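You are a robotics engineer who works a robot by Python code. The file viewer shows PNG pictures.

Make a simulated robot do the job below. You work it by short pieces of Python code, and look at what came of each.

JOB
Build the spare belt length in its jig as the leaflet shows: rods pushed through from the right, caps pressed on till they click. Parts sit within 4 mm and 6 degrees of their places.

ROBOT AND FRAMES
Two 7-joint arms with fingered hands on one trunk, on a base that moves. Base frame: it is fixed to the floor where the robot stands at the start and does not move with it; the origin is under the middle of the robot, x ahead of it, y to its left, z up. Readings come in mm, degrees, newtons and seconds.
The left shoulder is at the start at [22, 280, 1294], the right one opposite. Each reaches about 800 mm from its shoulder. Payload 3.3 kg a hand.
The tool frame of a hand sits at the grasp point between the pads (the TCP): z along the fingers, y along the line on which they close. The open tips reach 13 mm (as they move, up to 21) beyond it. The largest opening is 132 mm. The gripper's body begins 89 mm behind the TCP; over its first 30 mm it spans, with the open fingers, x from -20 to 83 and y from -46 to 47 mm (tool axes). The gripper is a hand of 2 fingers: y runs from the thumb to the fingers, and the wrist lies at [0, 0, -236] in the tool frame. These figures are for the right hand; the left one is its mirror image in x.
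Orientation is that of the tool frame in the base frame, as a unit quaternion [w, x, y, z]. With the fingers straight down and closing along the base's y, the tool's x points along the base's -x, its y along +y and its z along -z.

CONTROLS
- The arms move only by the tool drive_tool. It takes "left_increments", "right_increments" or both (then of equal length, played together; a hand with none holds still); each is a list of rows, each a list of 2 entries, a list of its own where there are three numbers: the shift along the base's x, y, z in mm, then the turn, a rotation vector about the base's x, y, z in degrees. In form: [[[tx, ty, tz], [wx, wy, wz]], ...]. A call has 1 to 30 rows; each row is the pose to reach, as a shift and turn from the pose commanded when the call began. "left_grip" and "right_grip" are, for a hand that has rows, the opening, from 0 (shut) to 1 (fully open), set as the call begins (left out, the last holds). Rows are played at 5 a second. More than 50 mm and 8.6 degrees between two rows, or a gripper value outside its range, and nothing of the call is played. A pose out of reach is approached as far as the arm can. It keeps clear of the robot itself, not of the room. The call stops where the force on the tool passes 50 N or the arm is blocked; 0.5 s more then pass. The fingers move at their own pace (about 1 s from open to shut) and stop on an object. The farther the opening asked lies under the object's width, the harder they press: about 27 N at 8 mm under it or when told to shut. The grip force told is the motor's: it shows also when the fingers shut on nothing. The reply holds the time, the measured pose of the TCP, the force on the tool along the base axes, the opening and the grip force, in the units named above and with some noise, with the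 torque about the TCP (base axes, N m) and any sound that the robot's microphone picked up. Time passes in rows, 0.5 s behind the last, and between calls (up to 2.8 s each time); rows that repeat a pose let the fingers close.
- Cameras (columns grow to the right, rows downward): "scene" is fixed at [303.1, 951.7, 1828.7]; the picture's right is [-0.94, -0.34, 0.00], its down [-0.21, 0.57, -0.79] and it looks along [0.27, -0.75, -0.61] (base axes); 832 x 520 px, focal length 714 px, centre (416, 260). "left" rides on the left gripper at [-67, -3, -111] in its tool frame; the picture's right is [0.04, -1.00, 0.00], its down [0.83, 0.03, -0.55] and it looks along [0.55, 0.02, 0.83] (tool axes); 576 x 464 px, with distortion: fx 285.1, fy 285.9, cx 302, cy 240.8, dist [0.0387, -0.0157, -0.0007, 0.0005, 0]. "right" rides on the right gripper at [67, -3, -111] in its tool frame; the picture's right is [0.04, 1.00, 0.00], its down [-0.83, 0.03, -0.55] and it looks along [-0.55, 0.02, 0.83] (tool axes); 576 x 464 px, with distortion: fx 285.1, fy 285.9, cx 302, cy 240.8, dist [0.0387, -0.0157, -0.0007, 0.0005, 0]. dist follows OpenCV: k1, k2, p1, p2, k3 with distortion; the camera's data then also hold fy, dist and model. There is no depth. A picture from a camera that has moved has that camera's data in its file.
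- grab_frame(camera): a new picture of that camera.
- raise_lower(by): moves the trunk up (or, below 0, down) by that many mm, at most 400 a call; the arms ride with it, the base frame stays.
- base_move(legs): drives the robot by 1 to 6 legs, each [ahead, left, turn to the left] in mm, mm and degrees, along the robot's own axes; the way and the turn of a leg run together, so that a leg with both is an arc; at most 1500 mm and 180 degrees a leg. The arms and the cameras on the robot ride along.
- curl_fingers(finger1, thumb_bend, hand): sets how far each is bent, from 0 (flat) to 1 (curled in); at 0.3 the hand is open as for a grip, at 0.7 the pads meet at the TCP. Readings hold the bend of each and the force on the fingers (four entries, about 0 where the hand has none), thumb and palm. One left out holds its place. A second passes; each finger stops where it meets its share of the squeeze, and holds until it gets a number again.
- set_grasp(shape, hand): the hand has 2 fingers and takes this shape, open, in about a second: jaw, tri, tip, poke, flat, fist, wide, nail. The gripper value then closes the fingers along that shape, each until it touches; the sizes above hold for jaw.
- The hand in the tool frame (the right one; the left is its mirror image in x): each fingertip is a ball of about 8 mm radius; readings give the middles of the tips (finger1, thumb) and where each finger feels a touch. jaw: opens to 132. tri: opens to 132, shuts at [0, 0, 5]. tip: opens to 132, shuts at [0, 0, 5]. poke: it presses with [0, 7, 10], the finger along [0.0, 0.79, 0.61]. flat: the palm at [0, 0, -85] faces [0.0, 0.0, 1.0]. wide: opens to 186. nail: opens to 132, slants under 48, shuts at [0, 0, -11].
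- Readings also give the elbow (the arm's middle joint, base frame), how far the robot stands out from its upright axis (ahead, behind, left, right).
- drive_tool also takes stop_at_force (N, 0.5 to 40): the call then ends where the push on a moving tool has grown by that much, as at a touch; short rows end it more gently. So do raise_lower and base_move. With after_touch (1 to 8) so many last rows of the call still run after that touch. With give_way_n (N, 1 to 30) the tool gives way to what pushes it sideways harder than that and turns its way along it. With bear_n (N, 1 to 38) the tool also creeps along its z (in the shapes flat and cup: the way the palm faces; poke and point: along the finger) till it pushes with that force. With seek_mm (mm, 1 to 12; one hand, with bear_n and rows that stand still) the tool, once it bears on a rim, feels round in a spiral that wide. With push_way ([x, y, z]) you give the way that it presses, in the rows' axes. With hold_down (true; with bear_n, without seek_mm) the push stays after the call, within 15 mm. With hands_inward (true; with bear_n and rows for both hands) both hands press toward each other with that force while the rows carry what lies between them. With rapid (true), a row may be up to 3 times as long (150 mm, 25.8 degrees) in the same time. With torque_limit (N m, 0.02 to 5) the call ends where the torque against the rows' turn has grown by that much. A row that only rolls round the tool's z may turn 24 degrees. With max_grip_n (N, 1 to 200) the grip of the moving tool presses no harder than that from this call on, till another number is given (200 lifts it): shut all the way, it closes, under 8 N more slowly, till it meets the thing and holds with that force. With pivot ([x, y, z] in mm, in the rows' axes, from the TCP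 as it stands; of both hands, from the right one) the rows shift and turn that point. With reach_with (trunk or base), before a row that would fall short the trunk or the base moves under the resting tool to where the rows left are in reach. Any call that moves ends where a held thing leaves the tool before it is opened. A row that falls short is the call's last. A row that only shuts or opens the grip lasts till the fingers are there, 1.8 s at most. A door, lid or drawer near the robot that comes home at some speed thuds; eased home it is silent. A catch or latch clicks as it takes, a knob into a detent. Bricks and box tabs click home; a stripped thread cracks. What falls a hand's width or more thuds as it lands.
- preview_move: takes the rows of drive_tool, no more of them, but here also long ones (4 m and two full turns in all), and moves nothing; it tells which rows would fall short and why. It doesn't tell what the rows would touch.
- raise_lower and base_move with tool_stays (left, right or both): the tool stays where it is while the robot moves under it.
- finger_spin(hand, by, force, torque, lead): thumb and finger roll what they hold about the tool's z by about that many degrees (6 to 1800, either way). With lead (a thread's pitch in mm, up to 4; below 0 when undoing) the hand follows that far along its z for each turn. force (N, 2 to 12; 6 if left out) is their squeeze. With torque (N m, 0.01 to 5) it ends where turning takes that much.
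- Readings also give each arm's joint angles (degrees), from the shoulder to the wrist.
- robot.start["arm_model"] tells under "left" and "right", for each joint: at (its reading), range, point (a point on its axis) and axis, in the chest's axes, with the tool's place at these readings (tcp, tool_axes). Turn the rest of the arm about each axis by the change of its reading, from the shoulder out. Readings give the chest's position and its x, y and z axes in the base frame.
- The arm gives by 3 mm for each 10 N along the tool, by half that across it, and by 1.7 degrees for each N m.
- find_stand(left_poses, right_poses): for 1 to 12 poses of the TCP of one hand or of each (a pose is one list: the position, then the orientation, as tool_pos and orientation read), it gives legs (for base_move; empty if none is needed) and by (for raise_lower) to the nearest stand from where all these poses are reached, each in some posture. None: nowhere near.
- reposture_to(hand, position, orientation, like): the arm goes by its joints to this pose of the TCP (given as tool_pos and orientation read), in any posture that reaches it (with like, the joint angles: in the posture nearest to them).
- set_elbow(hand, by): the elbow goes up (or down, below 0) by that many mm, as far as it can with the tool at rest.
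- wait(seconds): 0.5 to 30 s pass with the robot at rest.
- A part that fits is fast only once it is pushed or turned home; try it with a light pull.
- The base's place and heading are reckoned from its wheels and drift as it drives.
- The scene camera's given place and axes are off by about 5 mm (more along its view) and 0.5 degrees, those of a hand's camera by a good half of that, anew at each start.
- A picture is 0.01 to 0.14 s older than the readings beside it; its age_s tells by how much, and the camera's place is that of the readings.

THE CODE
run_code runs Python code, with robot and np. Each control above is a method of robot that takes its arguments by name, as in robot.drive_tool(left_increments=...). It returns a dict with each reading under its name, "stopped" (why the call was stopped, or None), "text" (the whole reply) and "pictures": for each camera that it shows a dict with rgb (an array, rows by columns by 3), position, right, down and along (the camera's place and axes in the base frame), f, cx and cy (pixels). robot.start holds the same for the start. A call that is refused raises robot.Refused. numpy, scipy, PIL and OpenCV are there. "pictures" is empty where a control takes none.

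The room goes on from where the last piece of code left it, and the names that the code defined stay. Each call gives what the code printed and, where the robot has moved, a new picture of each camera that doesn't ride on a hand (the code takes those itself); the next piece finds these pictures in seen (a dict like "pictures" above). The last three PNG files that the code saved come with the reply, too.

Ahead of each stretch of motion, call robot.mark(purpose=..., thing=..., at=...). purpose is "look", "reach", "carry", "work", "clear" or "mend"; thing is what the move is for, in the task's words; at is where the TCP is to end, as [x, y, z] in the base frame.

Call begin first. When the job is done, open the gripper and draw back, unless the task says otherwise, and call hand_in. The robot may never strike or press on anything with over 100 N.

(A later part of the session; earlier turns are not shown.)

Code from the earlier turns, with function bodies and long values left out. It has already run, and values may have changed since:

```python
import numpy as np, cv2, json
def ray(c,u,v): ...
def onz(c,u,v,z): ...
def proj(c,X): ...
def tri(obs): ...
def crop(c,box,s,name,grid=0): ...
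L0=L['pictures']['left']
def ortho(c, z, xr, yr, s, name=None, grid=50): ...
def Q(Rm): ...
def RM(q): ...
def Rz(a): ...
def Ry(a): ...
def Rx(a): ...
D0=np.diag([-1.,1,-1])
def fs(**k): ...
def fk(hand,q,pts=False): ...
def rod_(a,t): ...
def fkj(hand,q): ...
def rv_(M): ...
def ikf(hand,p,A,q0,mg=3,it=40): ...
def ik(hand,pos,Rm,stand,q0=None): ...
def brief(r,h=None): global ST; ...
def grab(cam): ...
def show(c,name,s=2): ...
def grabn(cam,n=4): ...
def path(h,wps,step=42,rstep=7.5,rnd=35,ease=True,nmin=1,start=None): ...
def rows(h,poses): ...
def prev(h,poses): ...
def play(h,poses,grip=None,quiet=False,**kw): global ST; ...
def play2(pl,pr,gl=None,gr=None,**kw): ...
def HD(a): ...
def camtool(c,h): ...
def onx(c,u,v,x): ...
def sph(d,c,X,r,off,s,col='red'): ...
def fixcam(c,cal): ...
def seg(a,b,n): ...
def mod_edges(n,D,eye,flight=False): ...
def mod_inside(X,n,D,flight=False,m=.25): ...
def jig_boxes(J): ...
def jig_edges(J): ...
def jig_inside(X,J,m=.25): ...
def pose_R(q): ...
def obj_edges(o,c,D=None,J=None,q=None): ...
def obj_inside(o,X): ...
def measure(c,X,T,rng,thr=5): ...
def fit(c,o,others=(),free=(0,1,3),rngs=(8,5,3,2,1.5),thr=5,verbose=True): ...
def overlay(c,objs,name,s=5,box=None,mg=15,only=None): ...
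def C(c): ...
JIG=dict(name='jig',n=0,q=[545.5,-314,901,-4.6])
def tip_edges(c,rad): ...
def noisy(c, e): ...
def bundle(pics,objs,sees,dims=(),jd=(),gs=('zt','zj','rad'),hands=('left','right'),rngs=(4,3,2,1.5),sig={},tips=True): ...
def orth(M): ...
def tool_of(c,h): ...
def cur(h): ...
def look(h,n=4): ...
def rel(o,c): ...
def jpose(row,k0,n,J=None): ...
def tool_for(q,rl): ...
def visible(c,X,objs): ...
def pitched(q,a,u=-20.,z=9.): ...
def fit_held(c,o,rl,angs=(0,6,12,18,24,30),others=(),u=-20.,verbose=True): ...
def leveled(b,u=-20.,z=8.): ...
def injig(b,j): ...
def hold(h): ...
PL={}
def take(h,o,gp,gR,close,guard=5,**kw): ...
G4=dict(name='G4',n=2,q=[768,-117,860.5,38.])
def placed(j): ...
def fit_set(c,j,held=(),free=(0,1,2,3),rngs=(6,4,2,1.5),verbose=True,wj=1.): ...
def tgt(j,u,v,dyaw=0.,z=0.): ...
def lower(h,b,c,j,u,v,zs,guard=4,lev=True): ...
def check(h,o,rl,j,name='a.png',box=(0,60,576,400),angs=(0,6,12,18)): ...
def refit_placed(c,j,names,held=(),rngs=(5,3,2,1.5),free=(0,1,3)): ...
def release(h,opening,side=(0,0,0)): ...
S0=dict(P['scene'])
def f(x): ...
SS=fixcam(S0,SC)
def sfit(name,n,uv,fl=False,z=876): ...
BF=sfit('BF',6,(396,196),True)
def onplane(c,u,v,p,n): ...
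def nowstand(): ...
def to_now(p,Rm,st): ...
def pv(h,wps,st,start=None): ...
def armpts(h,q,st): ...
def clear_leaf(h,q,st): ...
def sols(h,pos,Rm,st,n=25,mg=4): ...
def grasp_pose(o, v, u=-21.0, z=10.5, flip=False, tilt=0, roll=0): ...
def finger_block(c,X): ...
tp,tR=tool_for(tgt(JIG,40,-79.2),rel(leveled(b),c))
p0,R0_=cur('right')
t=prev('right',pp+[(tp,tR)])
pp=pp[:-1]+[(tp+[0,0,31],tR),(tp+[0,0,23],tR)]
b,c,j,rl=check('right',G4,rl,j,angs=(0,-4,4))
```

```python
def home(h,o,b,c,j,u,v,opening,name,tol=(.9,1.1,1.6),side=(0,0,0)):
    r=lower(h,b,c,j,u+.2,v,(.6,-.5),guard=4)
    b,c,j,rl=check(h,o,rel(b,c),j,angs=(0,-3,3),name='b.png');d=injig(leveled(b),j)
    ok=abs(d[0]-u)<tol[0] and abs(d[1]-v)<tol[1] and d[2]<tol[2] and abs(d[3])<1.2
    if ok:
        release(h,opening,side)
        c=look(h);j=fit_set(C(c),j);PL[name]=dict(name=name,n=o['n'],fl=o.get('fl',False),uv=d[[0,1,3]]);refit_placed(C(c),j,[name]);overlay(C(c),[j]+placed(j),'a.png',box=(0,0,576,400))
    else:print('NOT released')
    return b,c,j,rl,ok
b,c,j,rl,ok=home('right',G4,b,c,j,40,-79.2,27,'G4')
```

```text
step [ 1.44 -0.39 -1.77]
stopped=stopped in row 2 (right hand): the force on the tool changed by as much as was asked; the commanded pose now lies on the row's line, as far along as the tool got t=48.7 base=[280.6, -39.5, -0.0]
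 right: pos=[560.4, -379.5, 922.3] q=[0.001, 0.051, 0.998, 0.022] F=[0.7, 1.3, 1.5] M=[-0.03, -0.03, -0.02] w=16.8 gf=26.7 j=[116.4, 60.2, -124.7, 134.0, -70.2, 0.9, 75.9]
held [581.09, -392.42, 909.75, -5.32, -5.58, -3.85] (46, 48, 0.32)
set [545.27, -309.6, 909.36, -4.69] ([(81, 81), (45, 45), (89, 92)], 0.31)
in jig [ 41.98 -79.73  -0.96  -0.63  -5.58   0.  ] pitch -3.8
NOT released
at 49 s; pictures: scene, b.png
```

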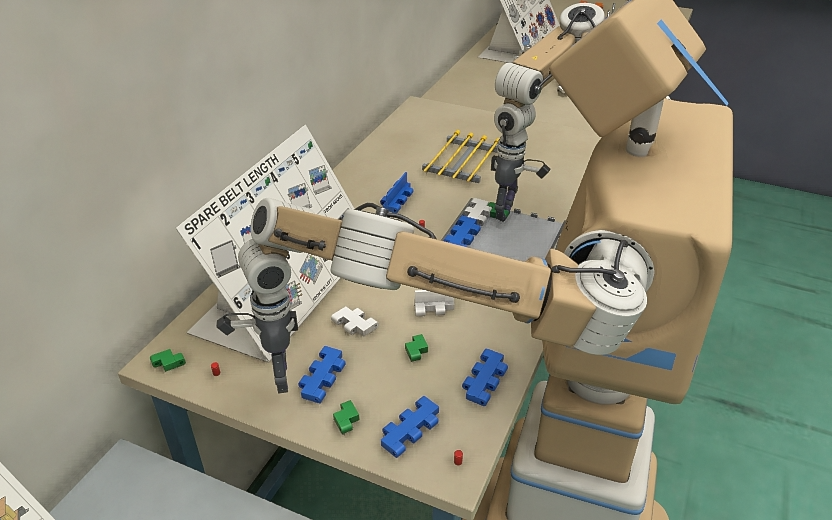

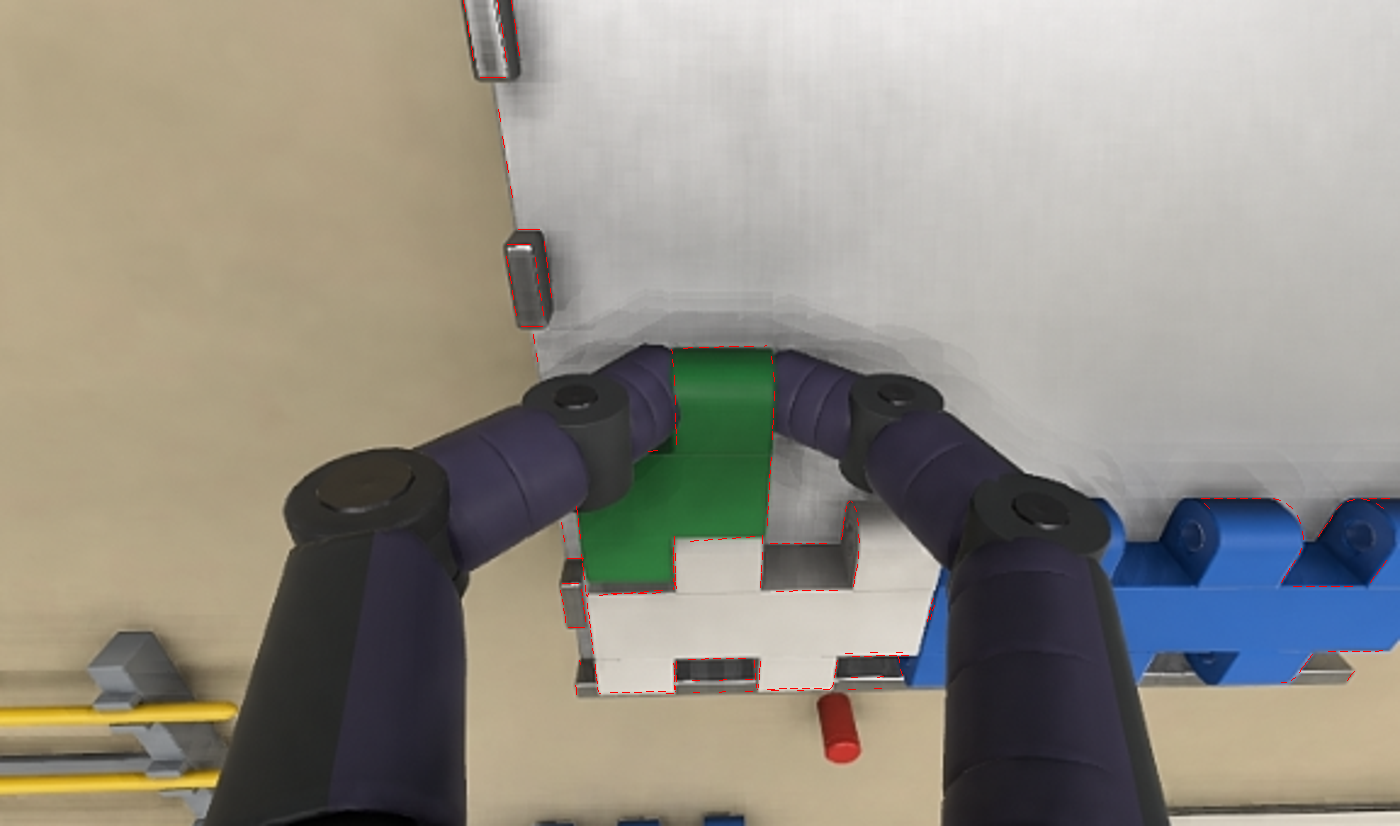

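```python
o=dict(G4,q=tgt(j,40,-79,0));fit(C(c),o,[],rngs=(4,3,2,1.5));d=injig(o,j);print(d)
if abs(d[0]-40)<1 and abs(d[1]+79.2)<1.2:
    release('right',27)
    c=look('right');j=fit_set(C(c),j);PL['G4']=dict(name='G4',n=2,uv=d[[0,1,3]]);refit_placed(C(c),j,['G4','W2']);overlay(C(c),[j]+placed(j),'a.png',box=(0,0,576,400));R14=c
```

```text
G4 [579.88, -391.06, 909.36, -4.67] edges/vis/med (49, 52, 0.18)
[ 41.17 -78.35   0.     0.03]
at 49 s; pictures: none, as the robot has not moved
```

```python
jo=dict(j);fit(C(c),jo,placed(j)+[o],free=(0,1,3),rngs=(3,2,1.5));refit_placed(C(c),jo,['B4','W2'],held=[o]);print(injig(o,jo))
crop(c,(215,185,400,360),7,'a.png')
```

```text
jig [545.58, -309.57, 909.36, -4.77] edges/vis/med (87, 87, 0.43)
B4 in jig [79.31 40.63  0.   -0.6 ] (43, 45, 0.23)
W2 in jig [ 79.64 -58.97   0.    -0.05] (91, 94, 0.22)
[ 40.95 -78.36   0.     0.1 ]
at 49 s; pictures: a.png
```

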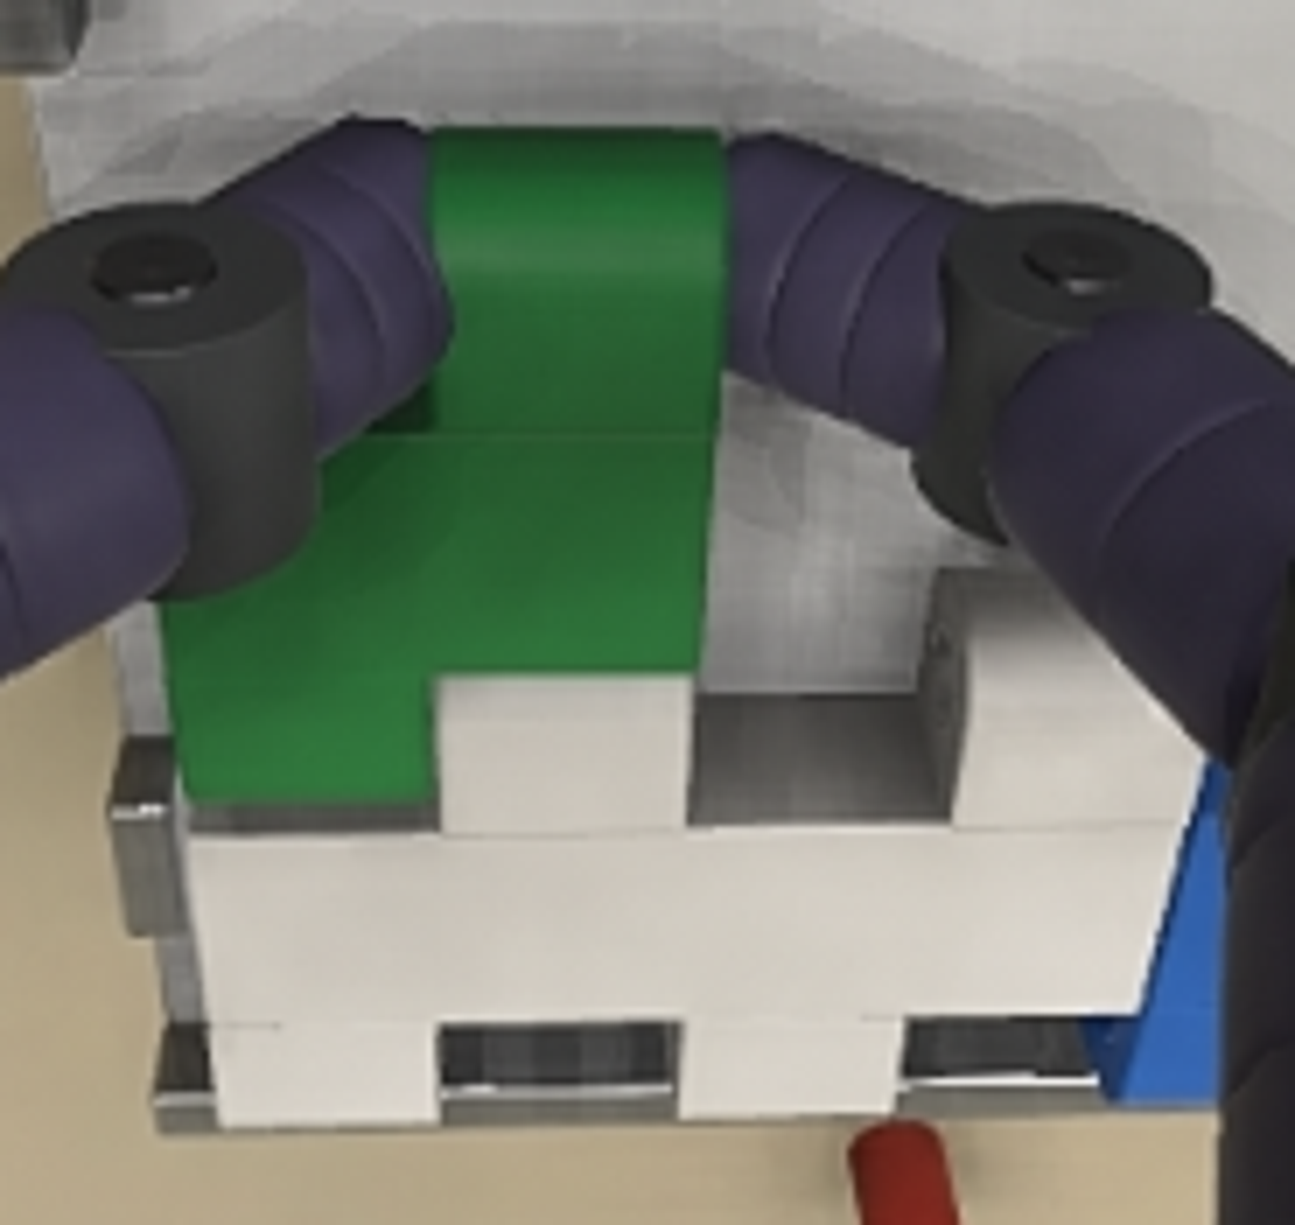

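```python
release('right',27)
c=look('right');j=fit_set(C(c),jo,held=[o]);PL['G4']=dict(name='G4',n=2,uv=np.array([40.5,-78.5,0]));refit_placed(C(c),j,['G4','W2','B4']);overlay(C(c),[j]+placed(j),'a.png',box=(0,0,576,400));R14=c
```

```text
stopped=None t=49.8 base=[280.6, -39.5, -0.0]
 right: pos=[560.3, -379.3, 922.2] q=[0.001, 0.051, 0.998, 0.022] F=[-0.9, 1.3, 2.0] M=[-0.02, 0.0, -0.02] w=25.1 gf=0.0 j=[116.4, 60.2, -124.7, 134.0, -70.2, 1.0, 75.8]
[0.0, 0.1, 0.1, 0.1, 2.1, 0.0]
stopped=None t=51.3 base=[280.6, -39.5, -0.0]
 right: pos=[558.1, -381.3, 953.6] q=[0.0, 0.051, 0.998, 0.022] F=[-1.1, 0.1, 0.0] M=[-0.01, 0.01, 0.01] w=26.7 gf=0.1 j=[121.6, 61.3, -122.0, 136.1, -74.1, 7.0, 77.6]
set [546.38, -310.18, 908.87, -4.84] ([(100, 104), (76, 79), (91, 93)], 0.29)
B4 in jig [79.5  40.54  0.   -0.36] (76, 79, 0.2)
W2 in jig [ 79.76 -58.83   0.    -0.16] (90, 92, 0.23)
G4 in jig [ 39.8  -78.47   0.     1.13] (54, 56, 0.22)
at 51 s; pictures: scene, a.png
```

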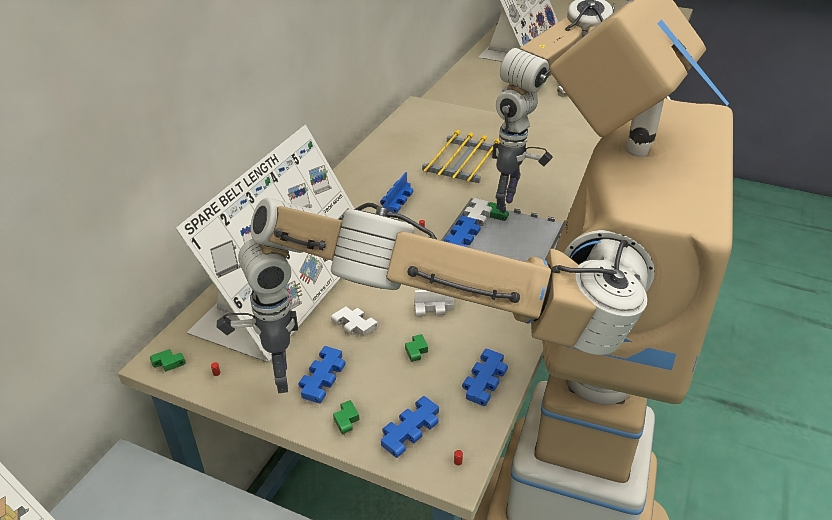

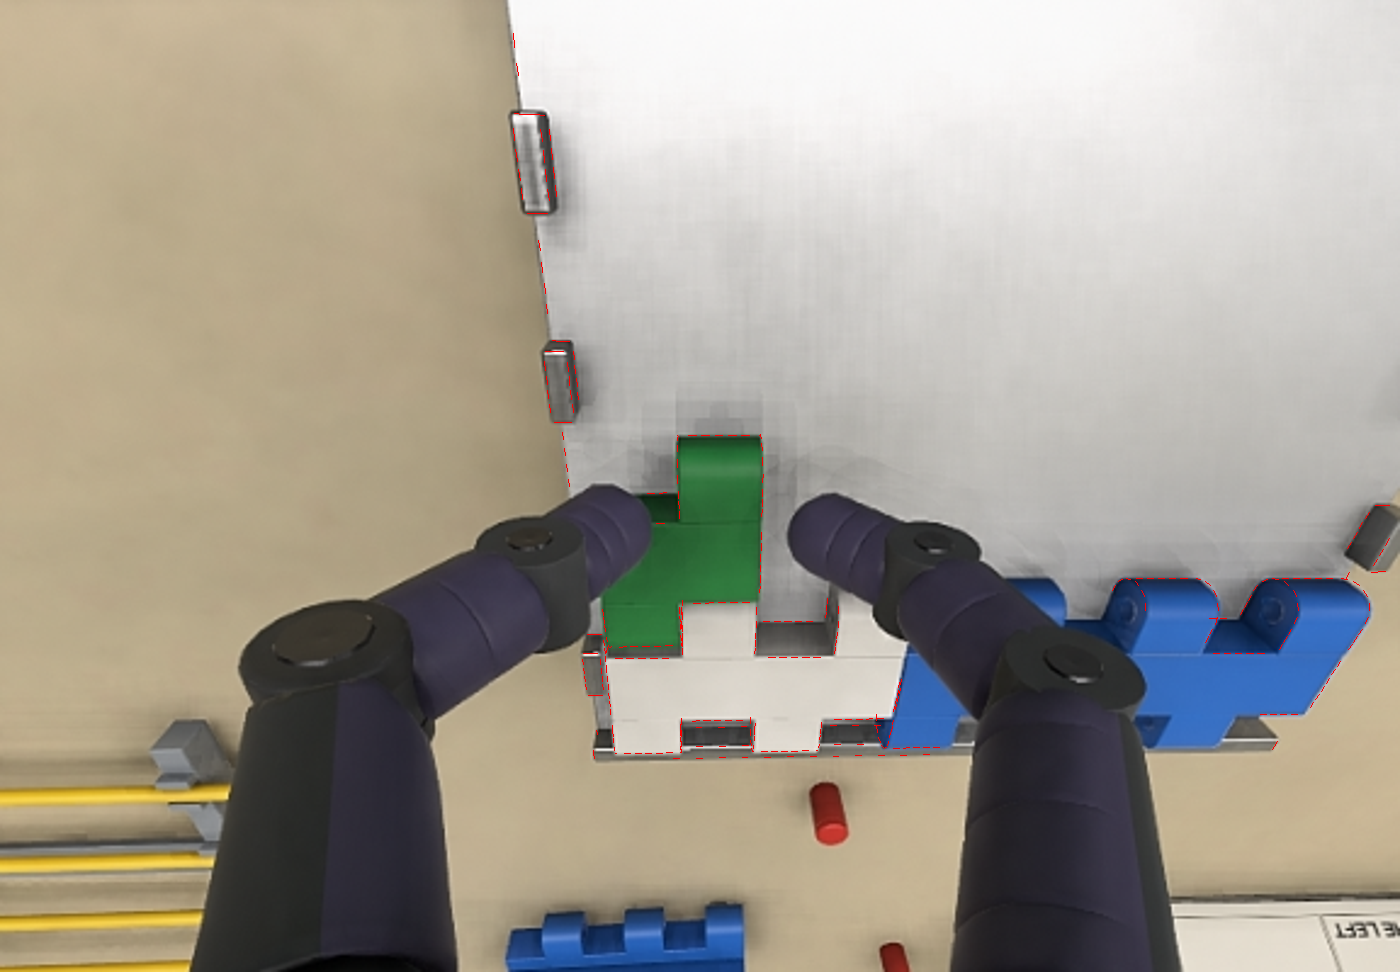

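```python
def scan(h,x,z,dz,ys,yaw=15,tilt=0):
    n=nowstand();st=(0,0,0,dz);sg=1 if h=='left' else -1
    Rm=Rz(yaw)@Ry(-tilt)@D0
    poses=[to_now((420,sg*280,z+30),Rm,st)]+[to_now((x,y,z),Rm,st) for y in ys]
    r=robot.preview_move(**{h+'_increments':rows(h,poses)});t=r['text'].split('\n')[0]
    import re
    if 'every row' in t:return '#'*len(ys)
    bad=[int(v) for v in re.findall(r'\d+',t.split('row',1)[1].split('(')[0])]
    return ''.join('.' if i+2 in bad else '#' for i in range(len(ys)))+'  '+t.split('(')[1][:60]
ys=list(range(300,-101,-20));print(ys)
for dz in (-60,-10):
    for x in (160,200,240,280,320,380,440):print('left',dz,x,scan('left',x,935,dz,ys))
```

```text
[300, 280, 260, 240, 220, 200, 180, 160, 140, 120, 100, 80, 60, 40, 20, 0, -20, -40, -60, -80, -100]
left -60 160 .....................  row 2: joint 4 at its end 
left -60 200 ............####.....  row 2: joint 4 at its end 
left -60 240 ....##########.##....  row 2: joint 4 at its end 
left -60 280 #################....  row 19: the arm would meet the robot's body; short by 23.0 m
left -60 320 #################....  row 19: the arm would meet the robot's body; short by 20.0 m
left -60 380 ################.....  row 18: the arm would meet the robot's body; short by 10.0 m
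left -60 440 ###############......  row 17: the arm would meet the robot's body; short by 20.0 m
left -10 160 .....................  row 2: joint 4 at its end 
left -10 200 .......#######.#.....  row 2: joint 4 at its end 
left -10 240 ################.....  row 18: the arm would meet the robot's body; short by 10.0 m
left -10 280 #################....  row 19: the arm would meet the robot's body; short by 20.0 m
left -10 320 #################....  row 19: the arm would meet the robot's body; short by 20.0 m
left -10 380 ################.....  row 18: the arm would meet the robot's body; short by 12.0 m
left -10 440 ###############......  row 17: the arm would meet the robot's body; short by 21.0 m
at 51 s; pictures: scene
```

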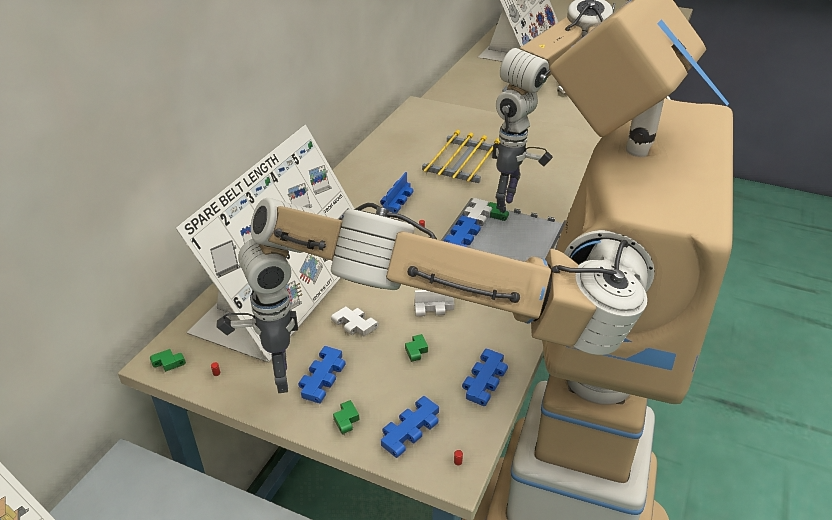

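```python
w=dict(BF);fit(C(R14),w,rngs=(5,3,2));BF['q']=w['q'] if w['fit'][0]>40 else BF['q']
p0,R0_=cur('right')
for tl in (0,4,8,12):
    gp,gR=grasp_pose(BF,10,u=-21,z=11.,tilt=tl)
    pp=path('right',[(np.array([720,-425,960.]),gR),(gp+[-12,0,50],gR),(gp+[0,0,22],gR)],rnd=30,step=42)
    print(tl,ik('right',gp,gR,nowstand(),ST['right_joint angles']),prev('right',pp+[(gp,gR)]).split('\n')[0])
```

```text
BF [841.38, -447.37, 860.0, -3.34] edges/vis/med (126, 131, 0.28)
0 (np.float64(17.5), array([  84.84,   10.39, -144.  ,   13.18,  -60.23,   51.62,   24.59])) right hand would fall short: row 8, 9 (row 8: joint 3 at its end (1 is at the shoulder); short by 19.0 mm and 0.0 degrees; another posture of the arm reaches the last pose; with reach_with the robot looks for a place from which the rows are in reach)
4 (np.float64(0.3), array([  89.04,   15.09, -142.36,   25.53,  -54.79,   43.41,   30.49])) every row is in reach
8 (np.float64(0.5), array([  93.13,   24.35, -130.62,   43.2 ,  -55.05,   25.76,   32.08])) every row is in reach
12 (np.float64(0.0), array([  94.72,   30.49, -126.9 ,   54.75,  -52.45,   16.09,   35.24])) every row is in reach
at 51 s; pictures: scene
```

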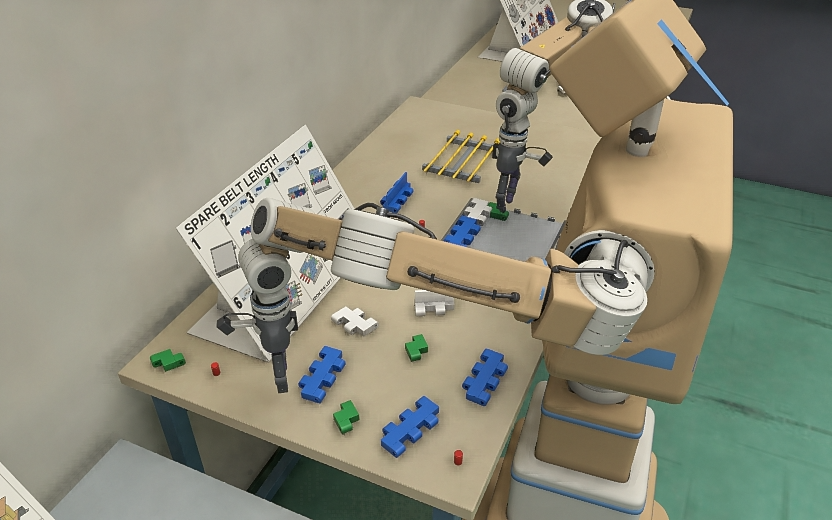

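```python
def hover(h,o,via,gkw,opening,thing,box=(0,0,576,464),step=42,up=22):
    gp,gR=grasp_pose(o,**gkw)
    pp=path(h,[(np.array(p,float),gR if Rm is None else Rm) for p,Rm in via]+[(gp+[0,0,up+26],gR),(gp+[0,0,up+6],gR)],rnd=35,step=step)+[(gp+[0,0,up],gR)]
    t=prev(h,pp+[(gp,gR)]).split('\n')[0];print(len(pp),t)
    if 'every row' not in t:return None
    robot.mark(purpose='reach',thing=thing,at=gp.tolist())
    play(h,pp,grip=opening/132)
    c=look(h);w=dict(o);fit(C(c),w,rngs=(12,8,5,3,2));fit(C(c),w,free=(0,1,2,3),rngs=(3,2,1.5));overlay(C(c),[w],'a.png',box=box)
    print('to go',grasp_pose(w,**gkw)[0]-cur(h)[0]);return w,c
gk=dict(v=10,u=-21,z=11.,tilt=7)
w,c=hover('right',BF,[((720,-425,958),None)],gk,108,'blue flight module')
```

```text
9 every row is in reach
stopped=None t=53.6 base=[280.6, -39.5, -0.0]
 right: pos=[819.1, -435.9, 898.1] q=[0.058, 0.032, 0.998, -0.004] F=[-0.2, -0.2, 0.7] M=[-0.02, -0.02, 0.02] w=107.2 gf=0.0 j=[97.5, 27.6, -123.5, 47.9, -63.7, 20.9, 29.1]
BF [845.56, -447.18, 860.0, -3.11] edges/vis/med (144, 147, 0.28)
BF [846.13, -447.11, 859.3, -3.07] edges/vis/med (143, 147, 0.25)
to go [  5.71   0.96 -22.6 ]
at 54 s; pictures: scene, a.png
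```

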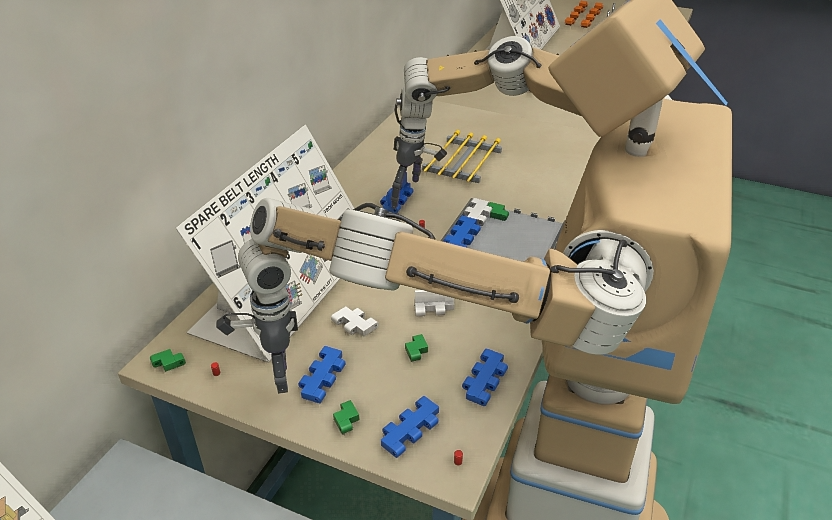

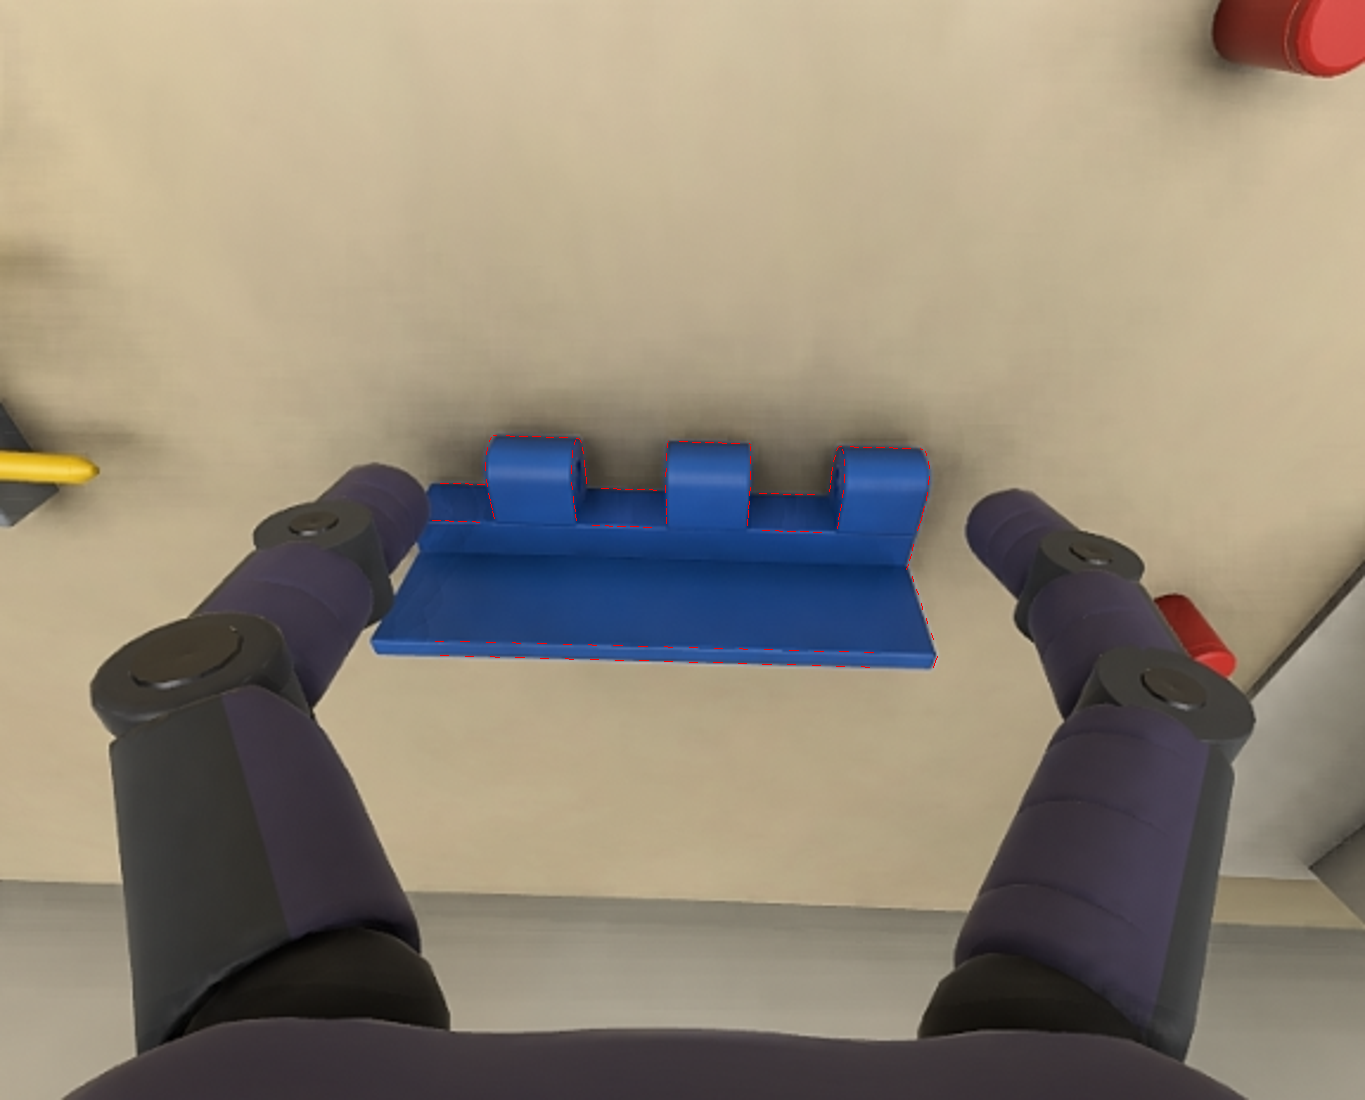

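```python
BF['q']=w['q'];gp,gR=grasp_pose(BF,**gk)
b,c,rl=take('right',BF,gp,gR,85);b=fit_held(c,BF,rl,angs=(0,));rlBF=rel(b,c);print(rlBF[0]);overlay(C(c),[b],'a.png',mg=50)
```

```text
stopped=None t=55.6 base=[280.6, -39.5, -0.0]
 right: pos=[825.5, -435.3, 877.4] q=[0.063, 0.027, 0.998, -0.001] F=[0.0, 1.0, 0.0] M=[0.02, -0.03, -0.01] w=107.2 gf=0.1 j=[94.1, 25.6, -124.2, 43.4, -60.8, 22.0, 28.0]
stopped=None t=56.7 base=[280.6, -39.5, -0.0]
 right: pos=[825.0, -435.1, 877.1] q=[0.063, 0.027, 0.998, -0.001] F=[-0.4, -0.1, 0.5] M=[0.01, 0.01, -0.03] w=91.9 gf=26.1 j=[94.1, 25.8, -124.1, 43.8, -60.8, 21.7, 28.1]
[26.9, 0.0, 0.0, 0.0, 27.3, 0.0] [[0.5, 52.3, 6.2], [-0.7, -54.7, 4.9]]
BF [847.72, -447.56, 859.89, -2.69] edges/vis/med (119, 121, 0.27)
in hand [-19.94 -10.93  19.78]
held [847.67, -447.67, 860.19, -2.92, -0.29, -0.46] (119, 121, 0.26)
[-19.93 -11.04  19.47]
at 57 s; pictures: scene, a.png
```

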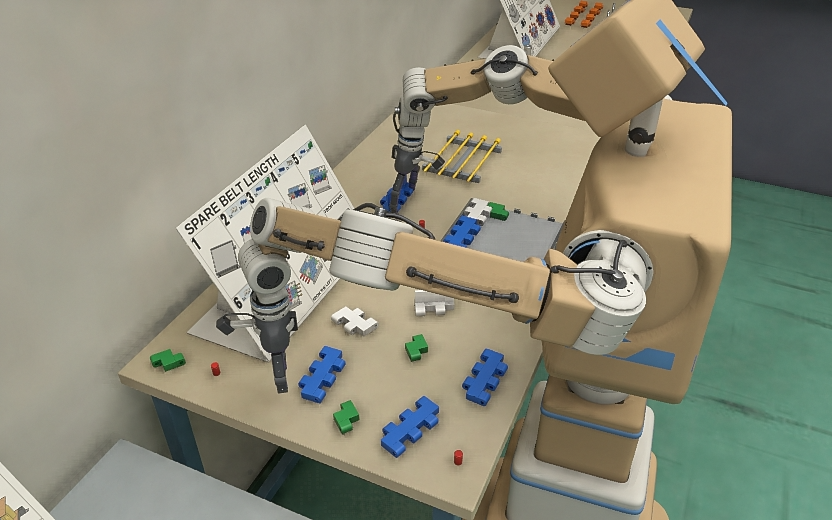

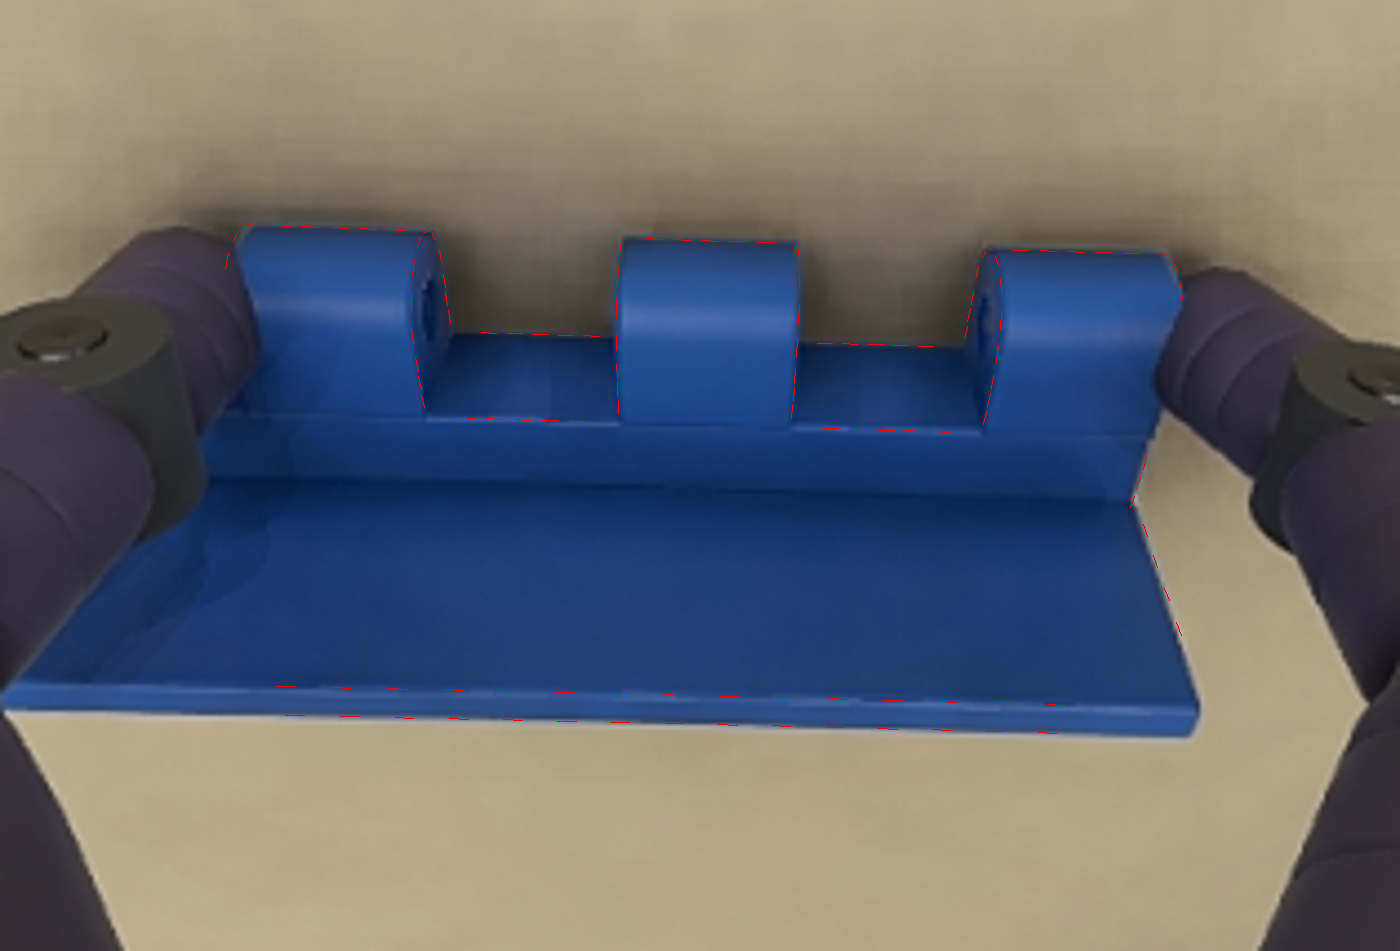

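```python
p0,R0_=cur('right')
pp=path('right',[(p0+[-4,0,45],R0_),(np.array([690,-400,972.]),Rz(3)@R0_)],rnd=35,step=32)
t=prev('right',pp);print(t)
robot.mark(purpose='carry',thing='blue flight module',at=[690,-400,972])
play('right',pp);print(ST['right_finger forces'],ST['right_fingertips'])
c=look('right');b=fit_held(c,BF,rlBF);rlBF=rel(b,c);print(rlBF[0]);overlay(C(c),[b],'a.png',box=(0,0,576,464));R15=c
```

```text
every row is in reach
right fingertips at the last pose, as now bent (base frame): [[691.0, -347.0, 965.0], [690.0, -455.0, 966.0]]
stopped=None t=58.6 base=[280.6, -39.5, -0.0]
 right: pos=[688.5, -400.3, 972.3] q=[0.064, 0.002, 0.998, -0.002] F=[0.0, 0.5, -0.7] M=[0.01, 0.02, -0.02] w=91.0 gf=20.7 j=[118.0, 50.7, -119.1, 108.4, -73.3, 7.0, 55.7]
[20.8, 0.0, 0.0, 0.0, 20.8, 0.0] [[0.1, 54.7, 6.3], [-0.7, -54.7, 4.9]]
held [706.65, -412.67, 954.25, -0.05, -0.51, 5.4] (123, 124, 0.32)
[-17.96 -10.94  21.8 ]
at 59 s; pictures: scene, a.png
```

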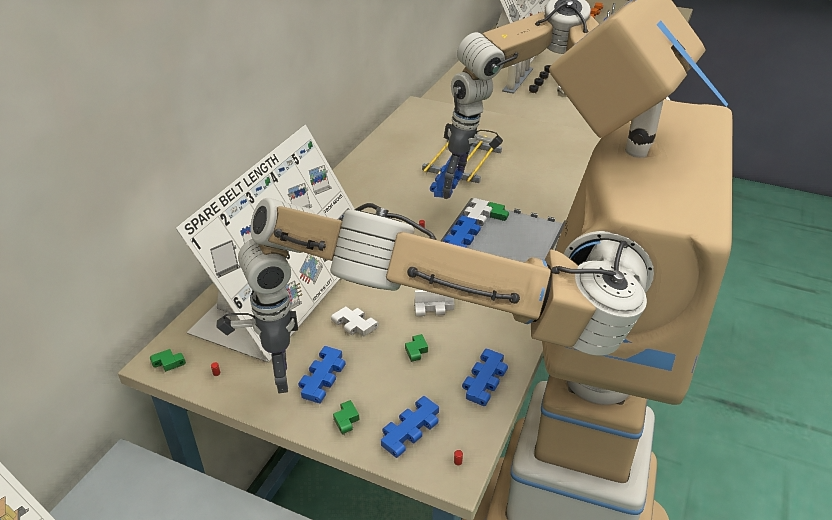

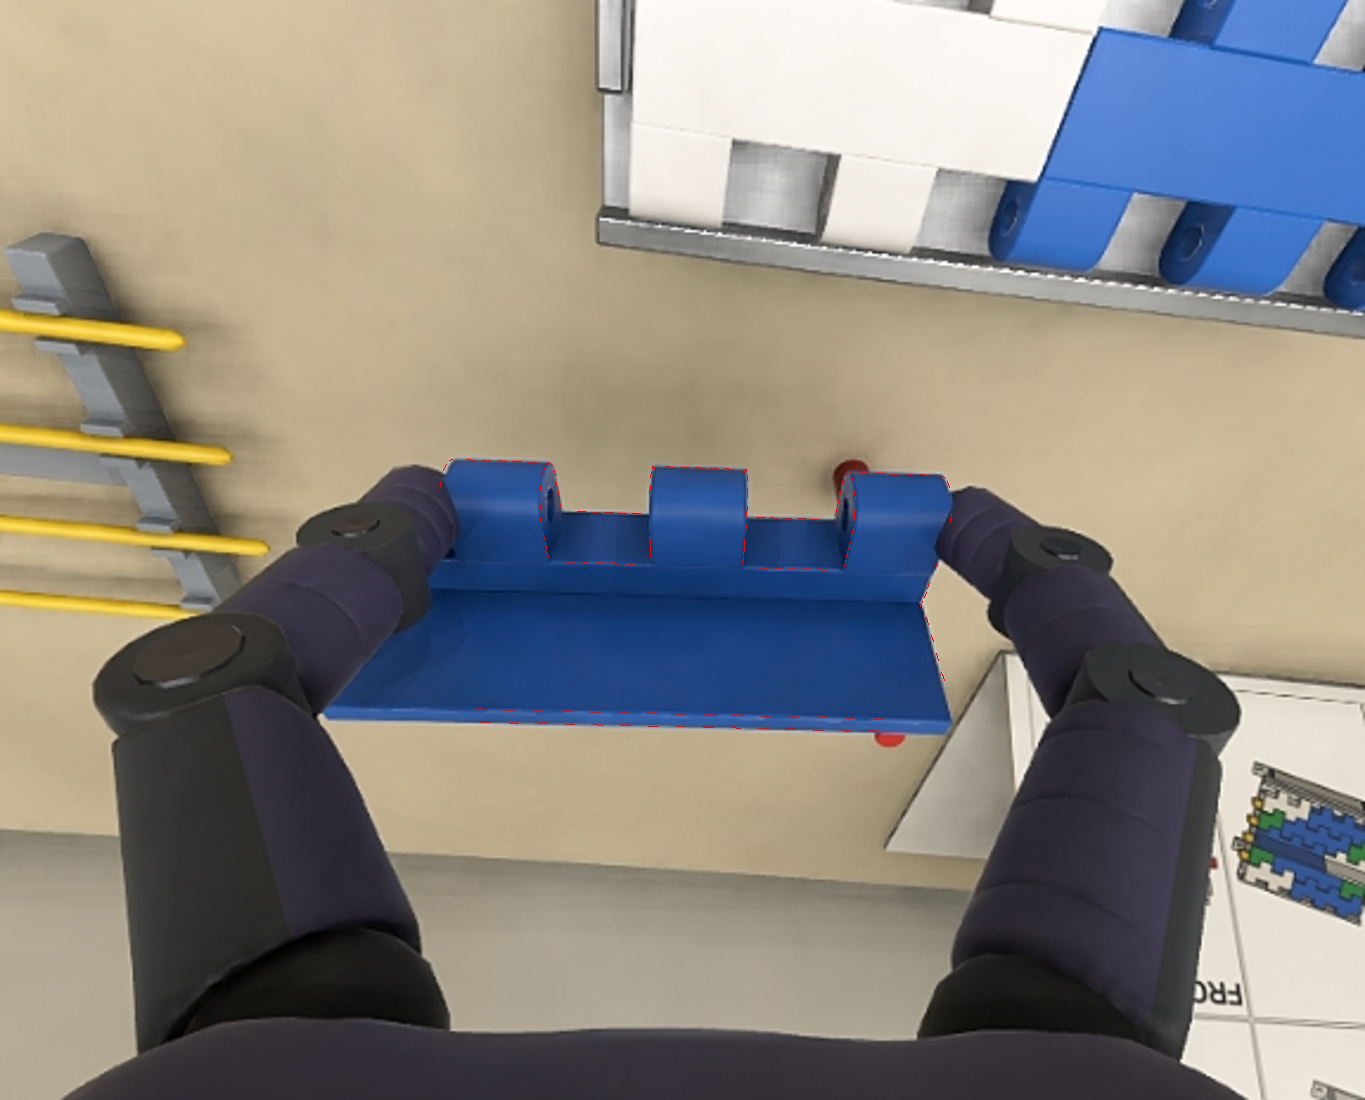

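```python
crop(L0,(250,190,410,370),6,'a.png',10);crop(S0,(660,360,832,520),6,'b.png',10);crop(seen['scene'],(470,340,700,520),5,'c.png',10)
```

```text
at 59 s; pictures: a.png, b.png, c.png
```

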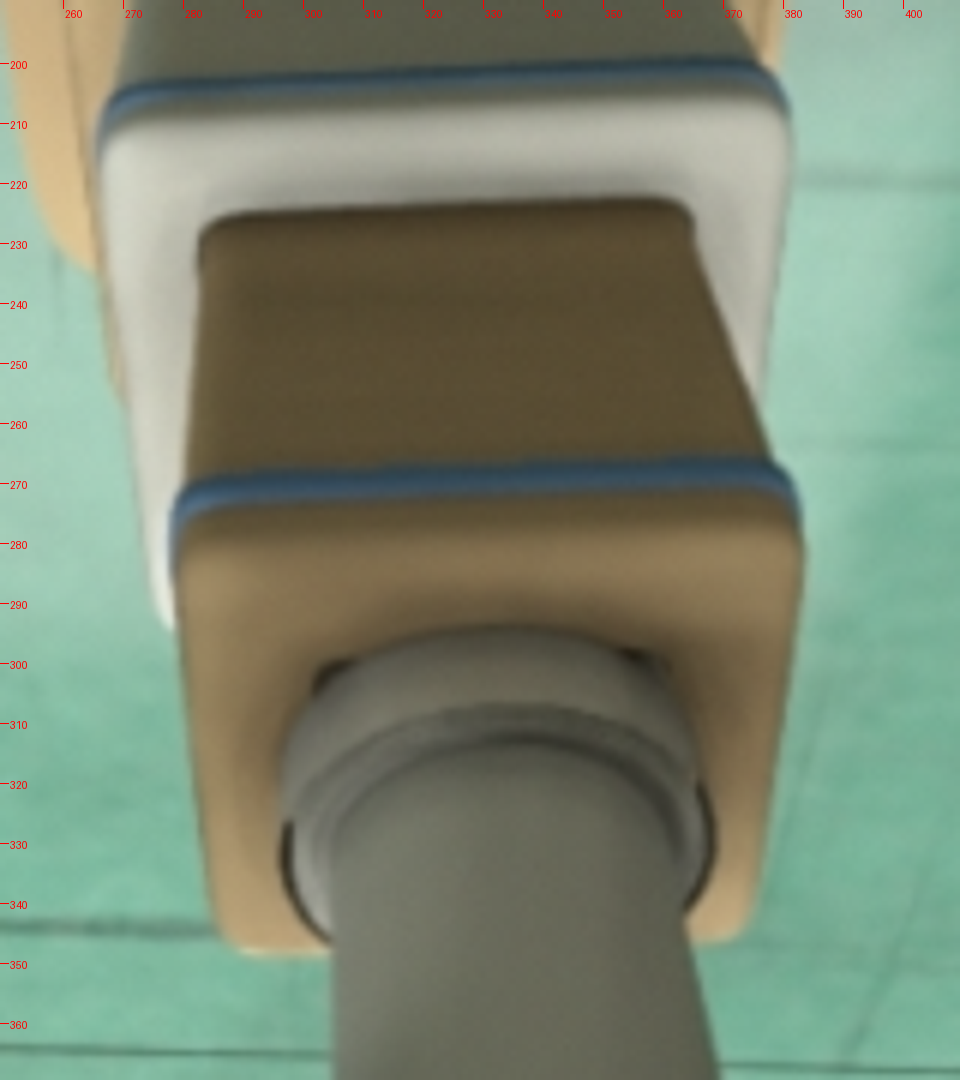

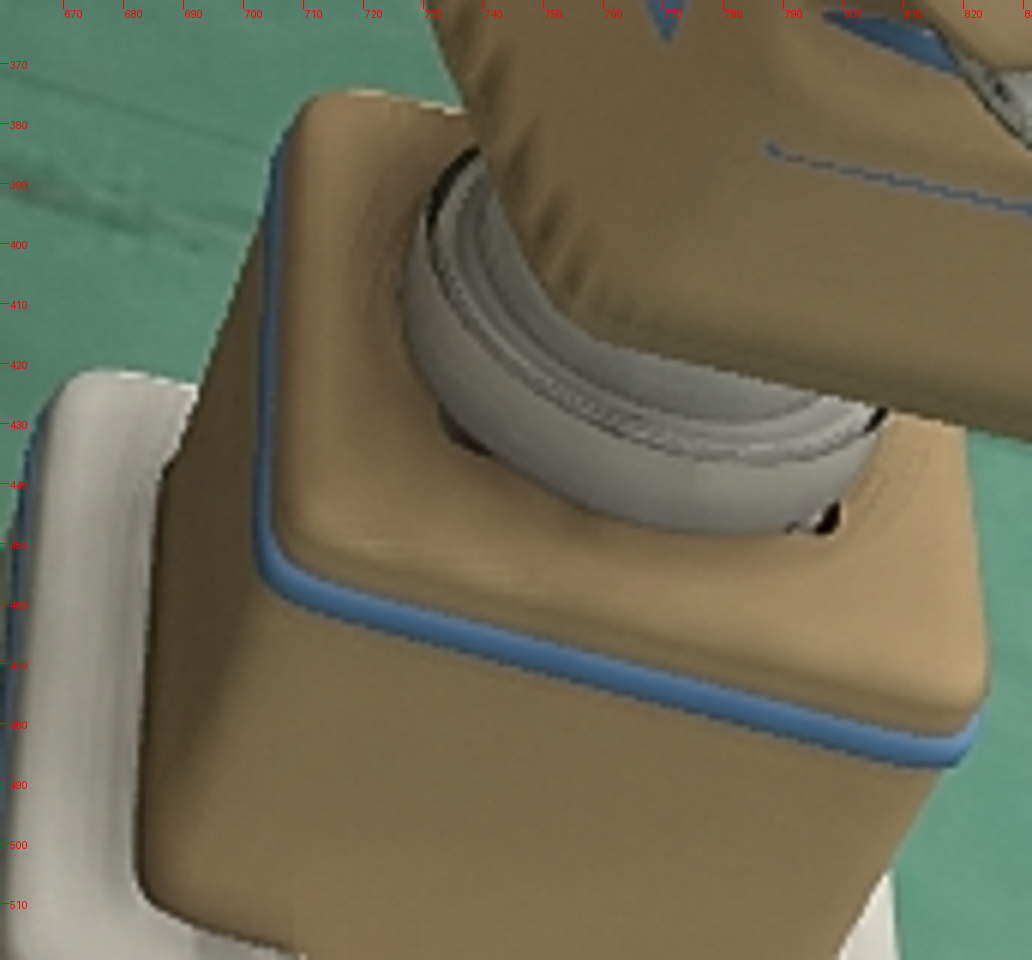

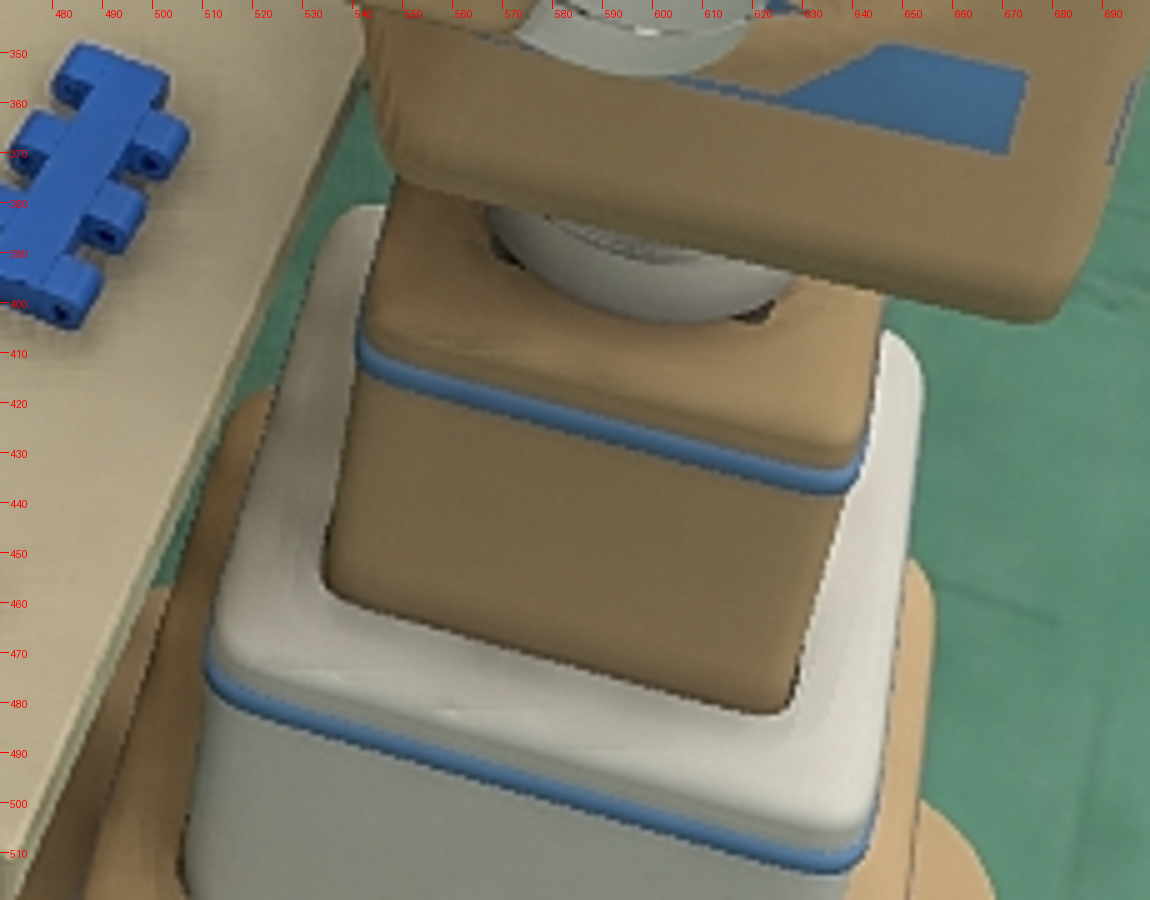

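```python
print('trim corner start',tri([(SS,705,456.5),(C(L0),281,272)]))
print('top corner start',tri([(SS,708,450),(C(L0),283,282)]))
print('stage 2 trim', [onplane(SS,512.5,476,np.array([0,y,0.]),np.array([0,1.,0])) for y in (70,80,90)])
for y in (30,40,50,60):print(y+39.5,onplane(SS,543,411,np.array([0,y,0.]),np.array([0,1.,0])),onplane(SS,638,435.5,np.array([0,y,0.]),np.array([0,1.,0])))
print('chest bottom',tri([(SS,757,415),(dict(SS,position=SS['position']-np.array([284,-40,-60.])),550,374)]))
print('table underside',onplane(SS,475,513,np.array([0,333.9,0.]),np.array([0,1.,0])),onplane(SS,120,381,np.array([0,273.4,0.]),np.array([0,1.,0])))
```

```text
trim corner start (array([ 91.67,  85.96, 834.04]), [1.7, 1.7])
top corner start (array([ 88.62,  83.42, 852.41]), [4.9, 4.9])
stage 2 trim [array([408.5 ,  70.  , 610.12]), array([407.27,  80.  , 623.97]), array([406.04,  90.  , 637.82])]
69.5 [372.74  30.   776.49] [197.81  30.   777.02]
79.5 [371.95  40.   787.93] [198.92  40.   788.45]
89.5 [371.17  50.   799.37] [200.03  50.   799.89]
99.5 [370.38  60.   810.81] [201.15  60.   811.32]
chest bottom (array([  77.26,  195.57, 1067.74]), [0.1, 0.1])
table underside [424.77 333.9  860.05] [1124.77  273.4   838.98]
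at 59 s; pictures: none, as the robot has not moved
```

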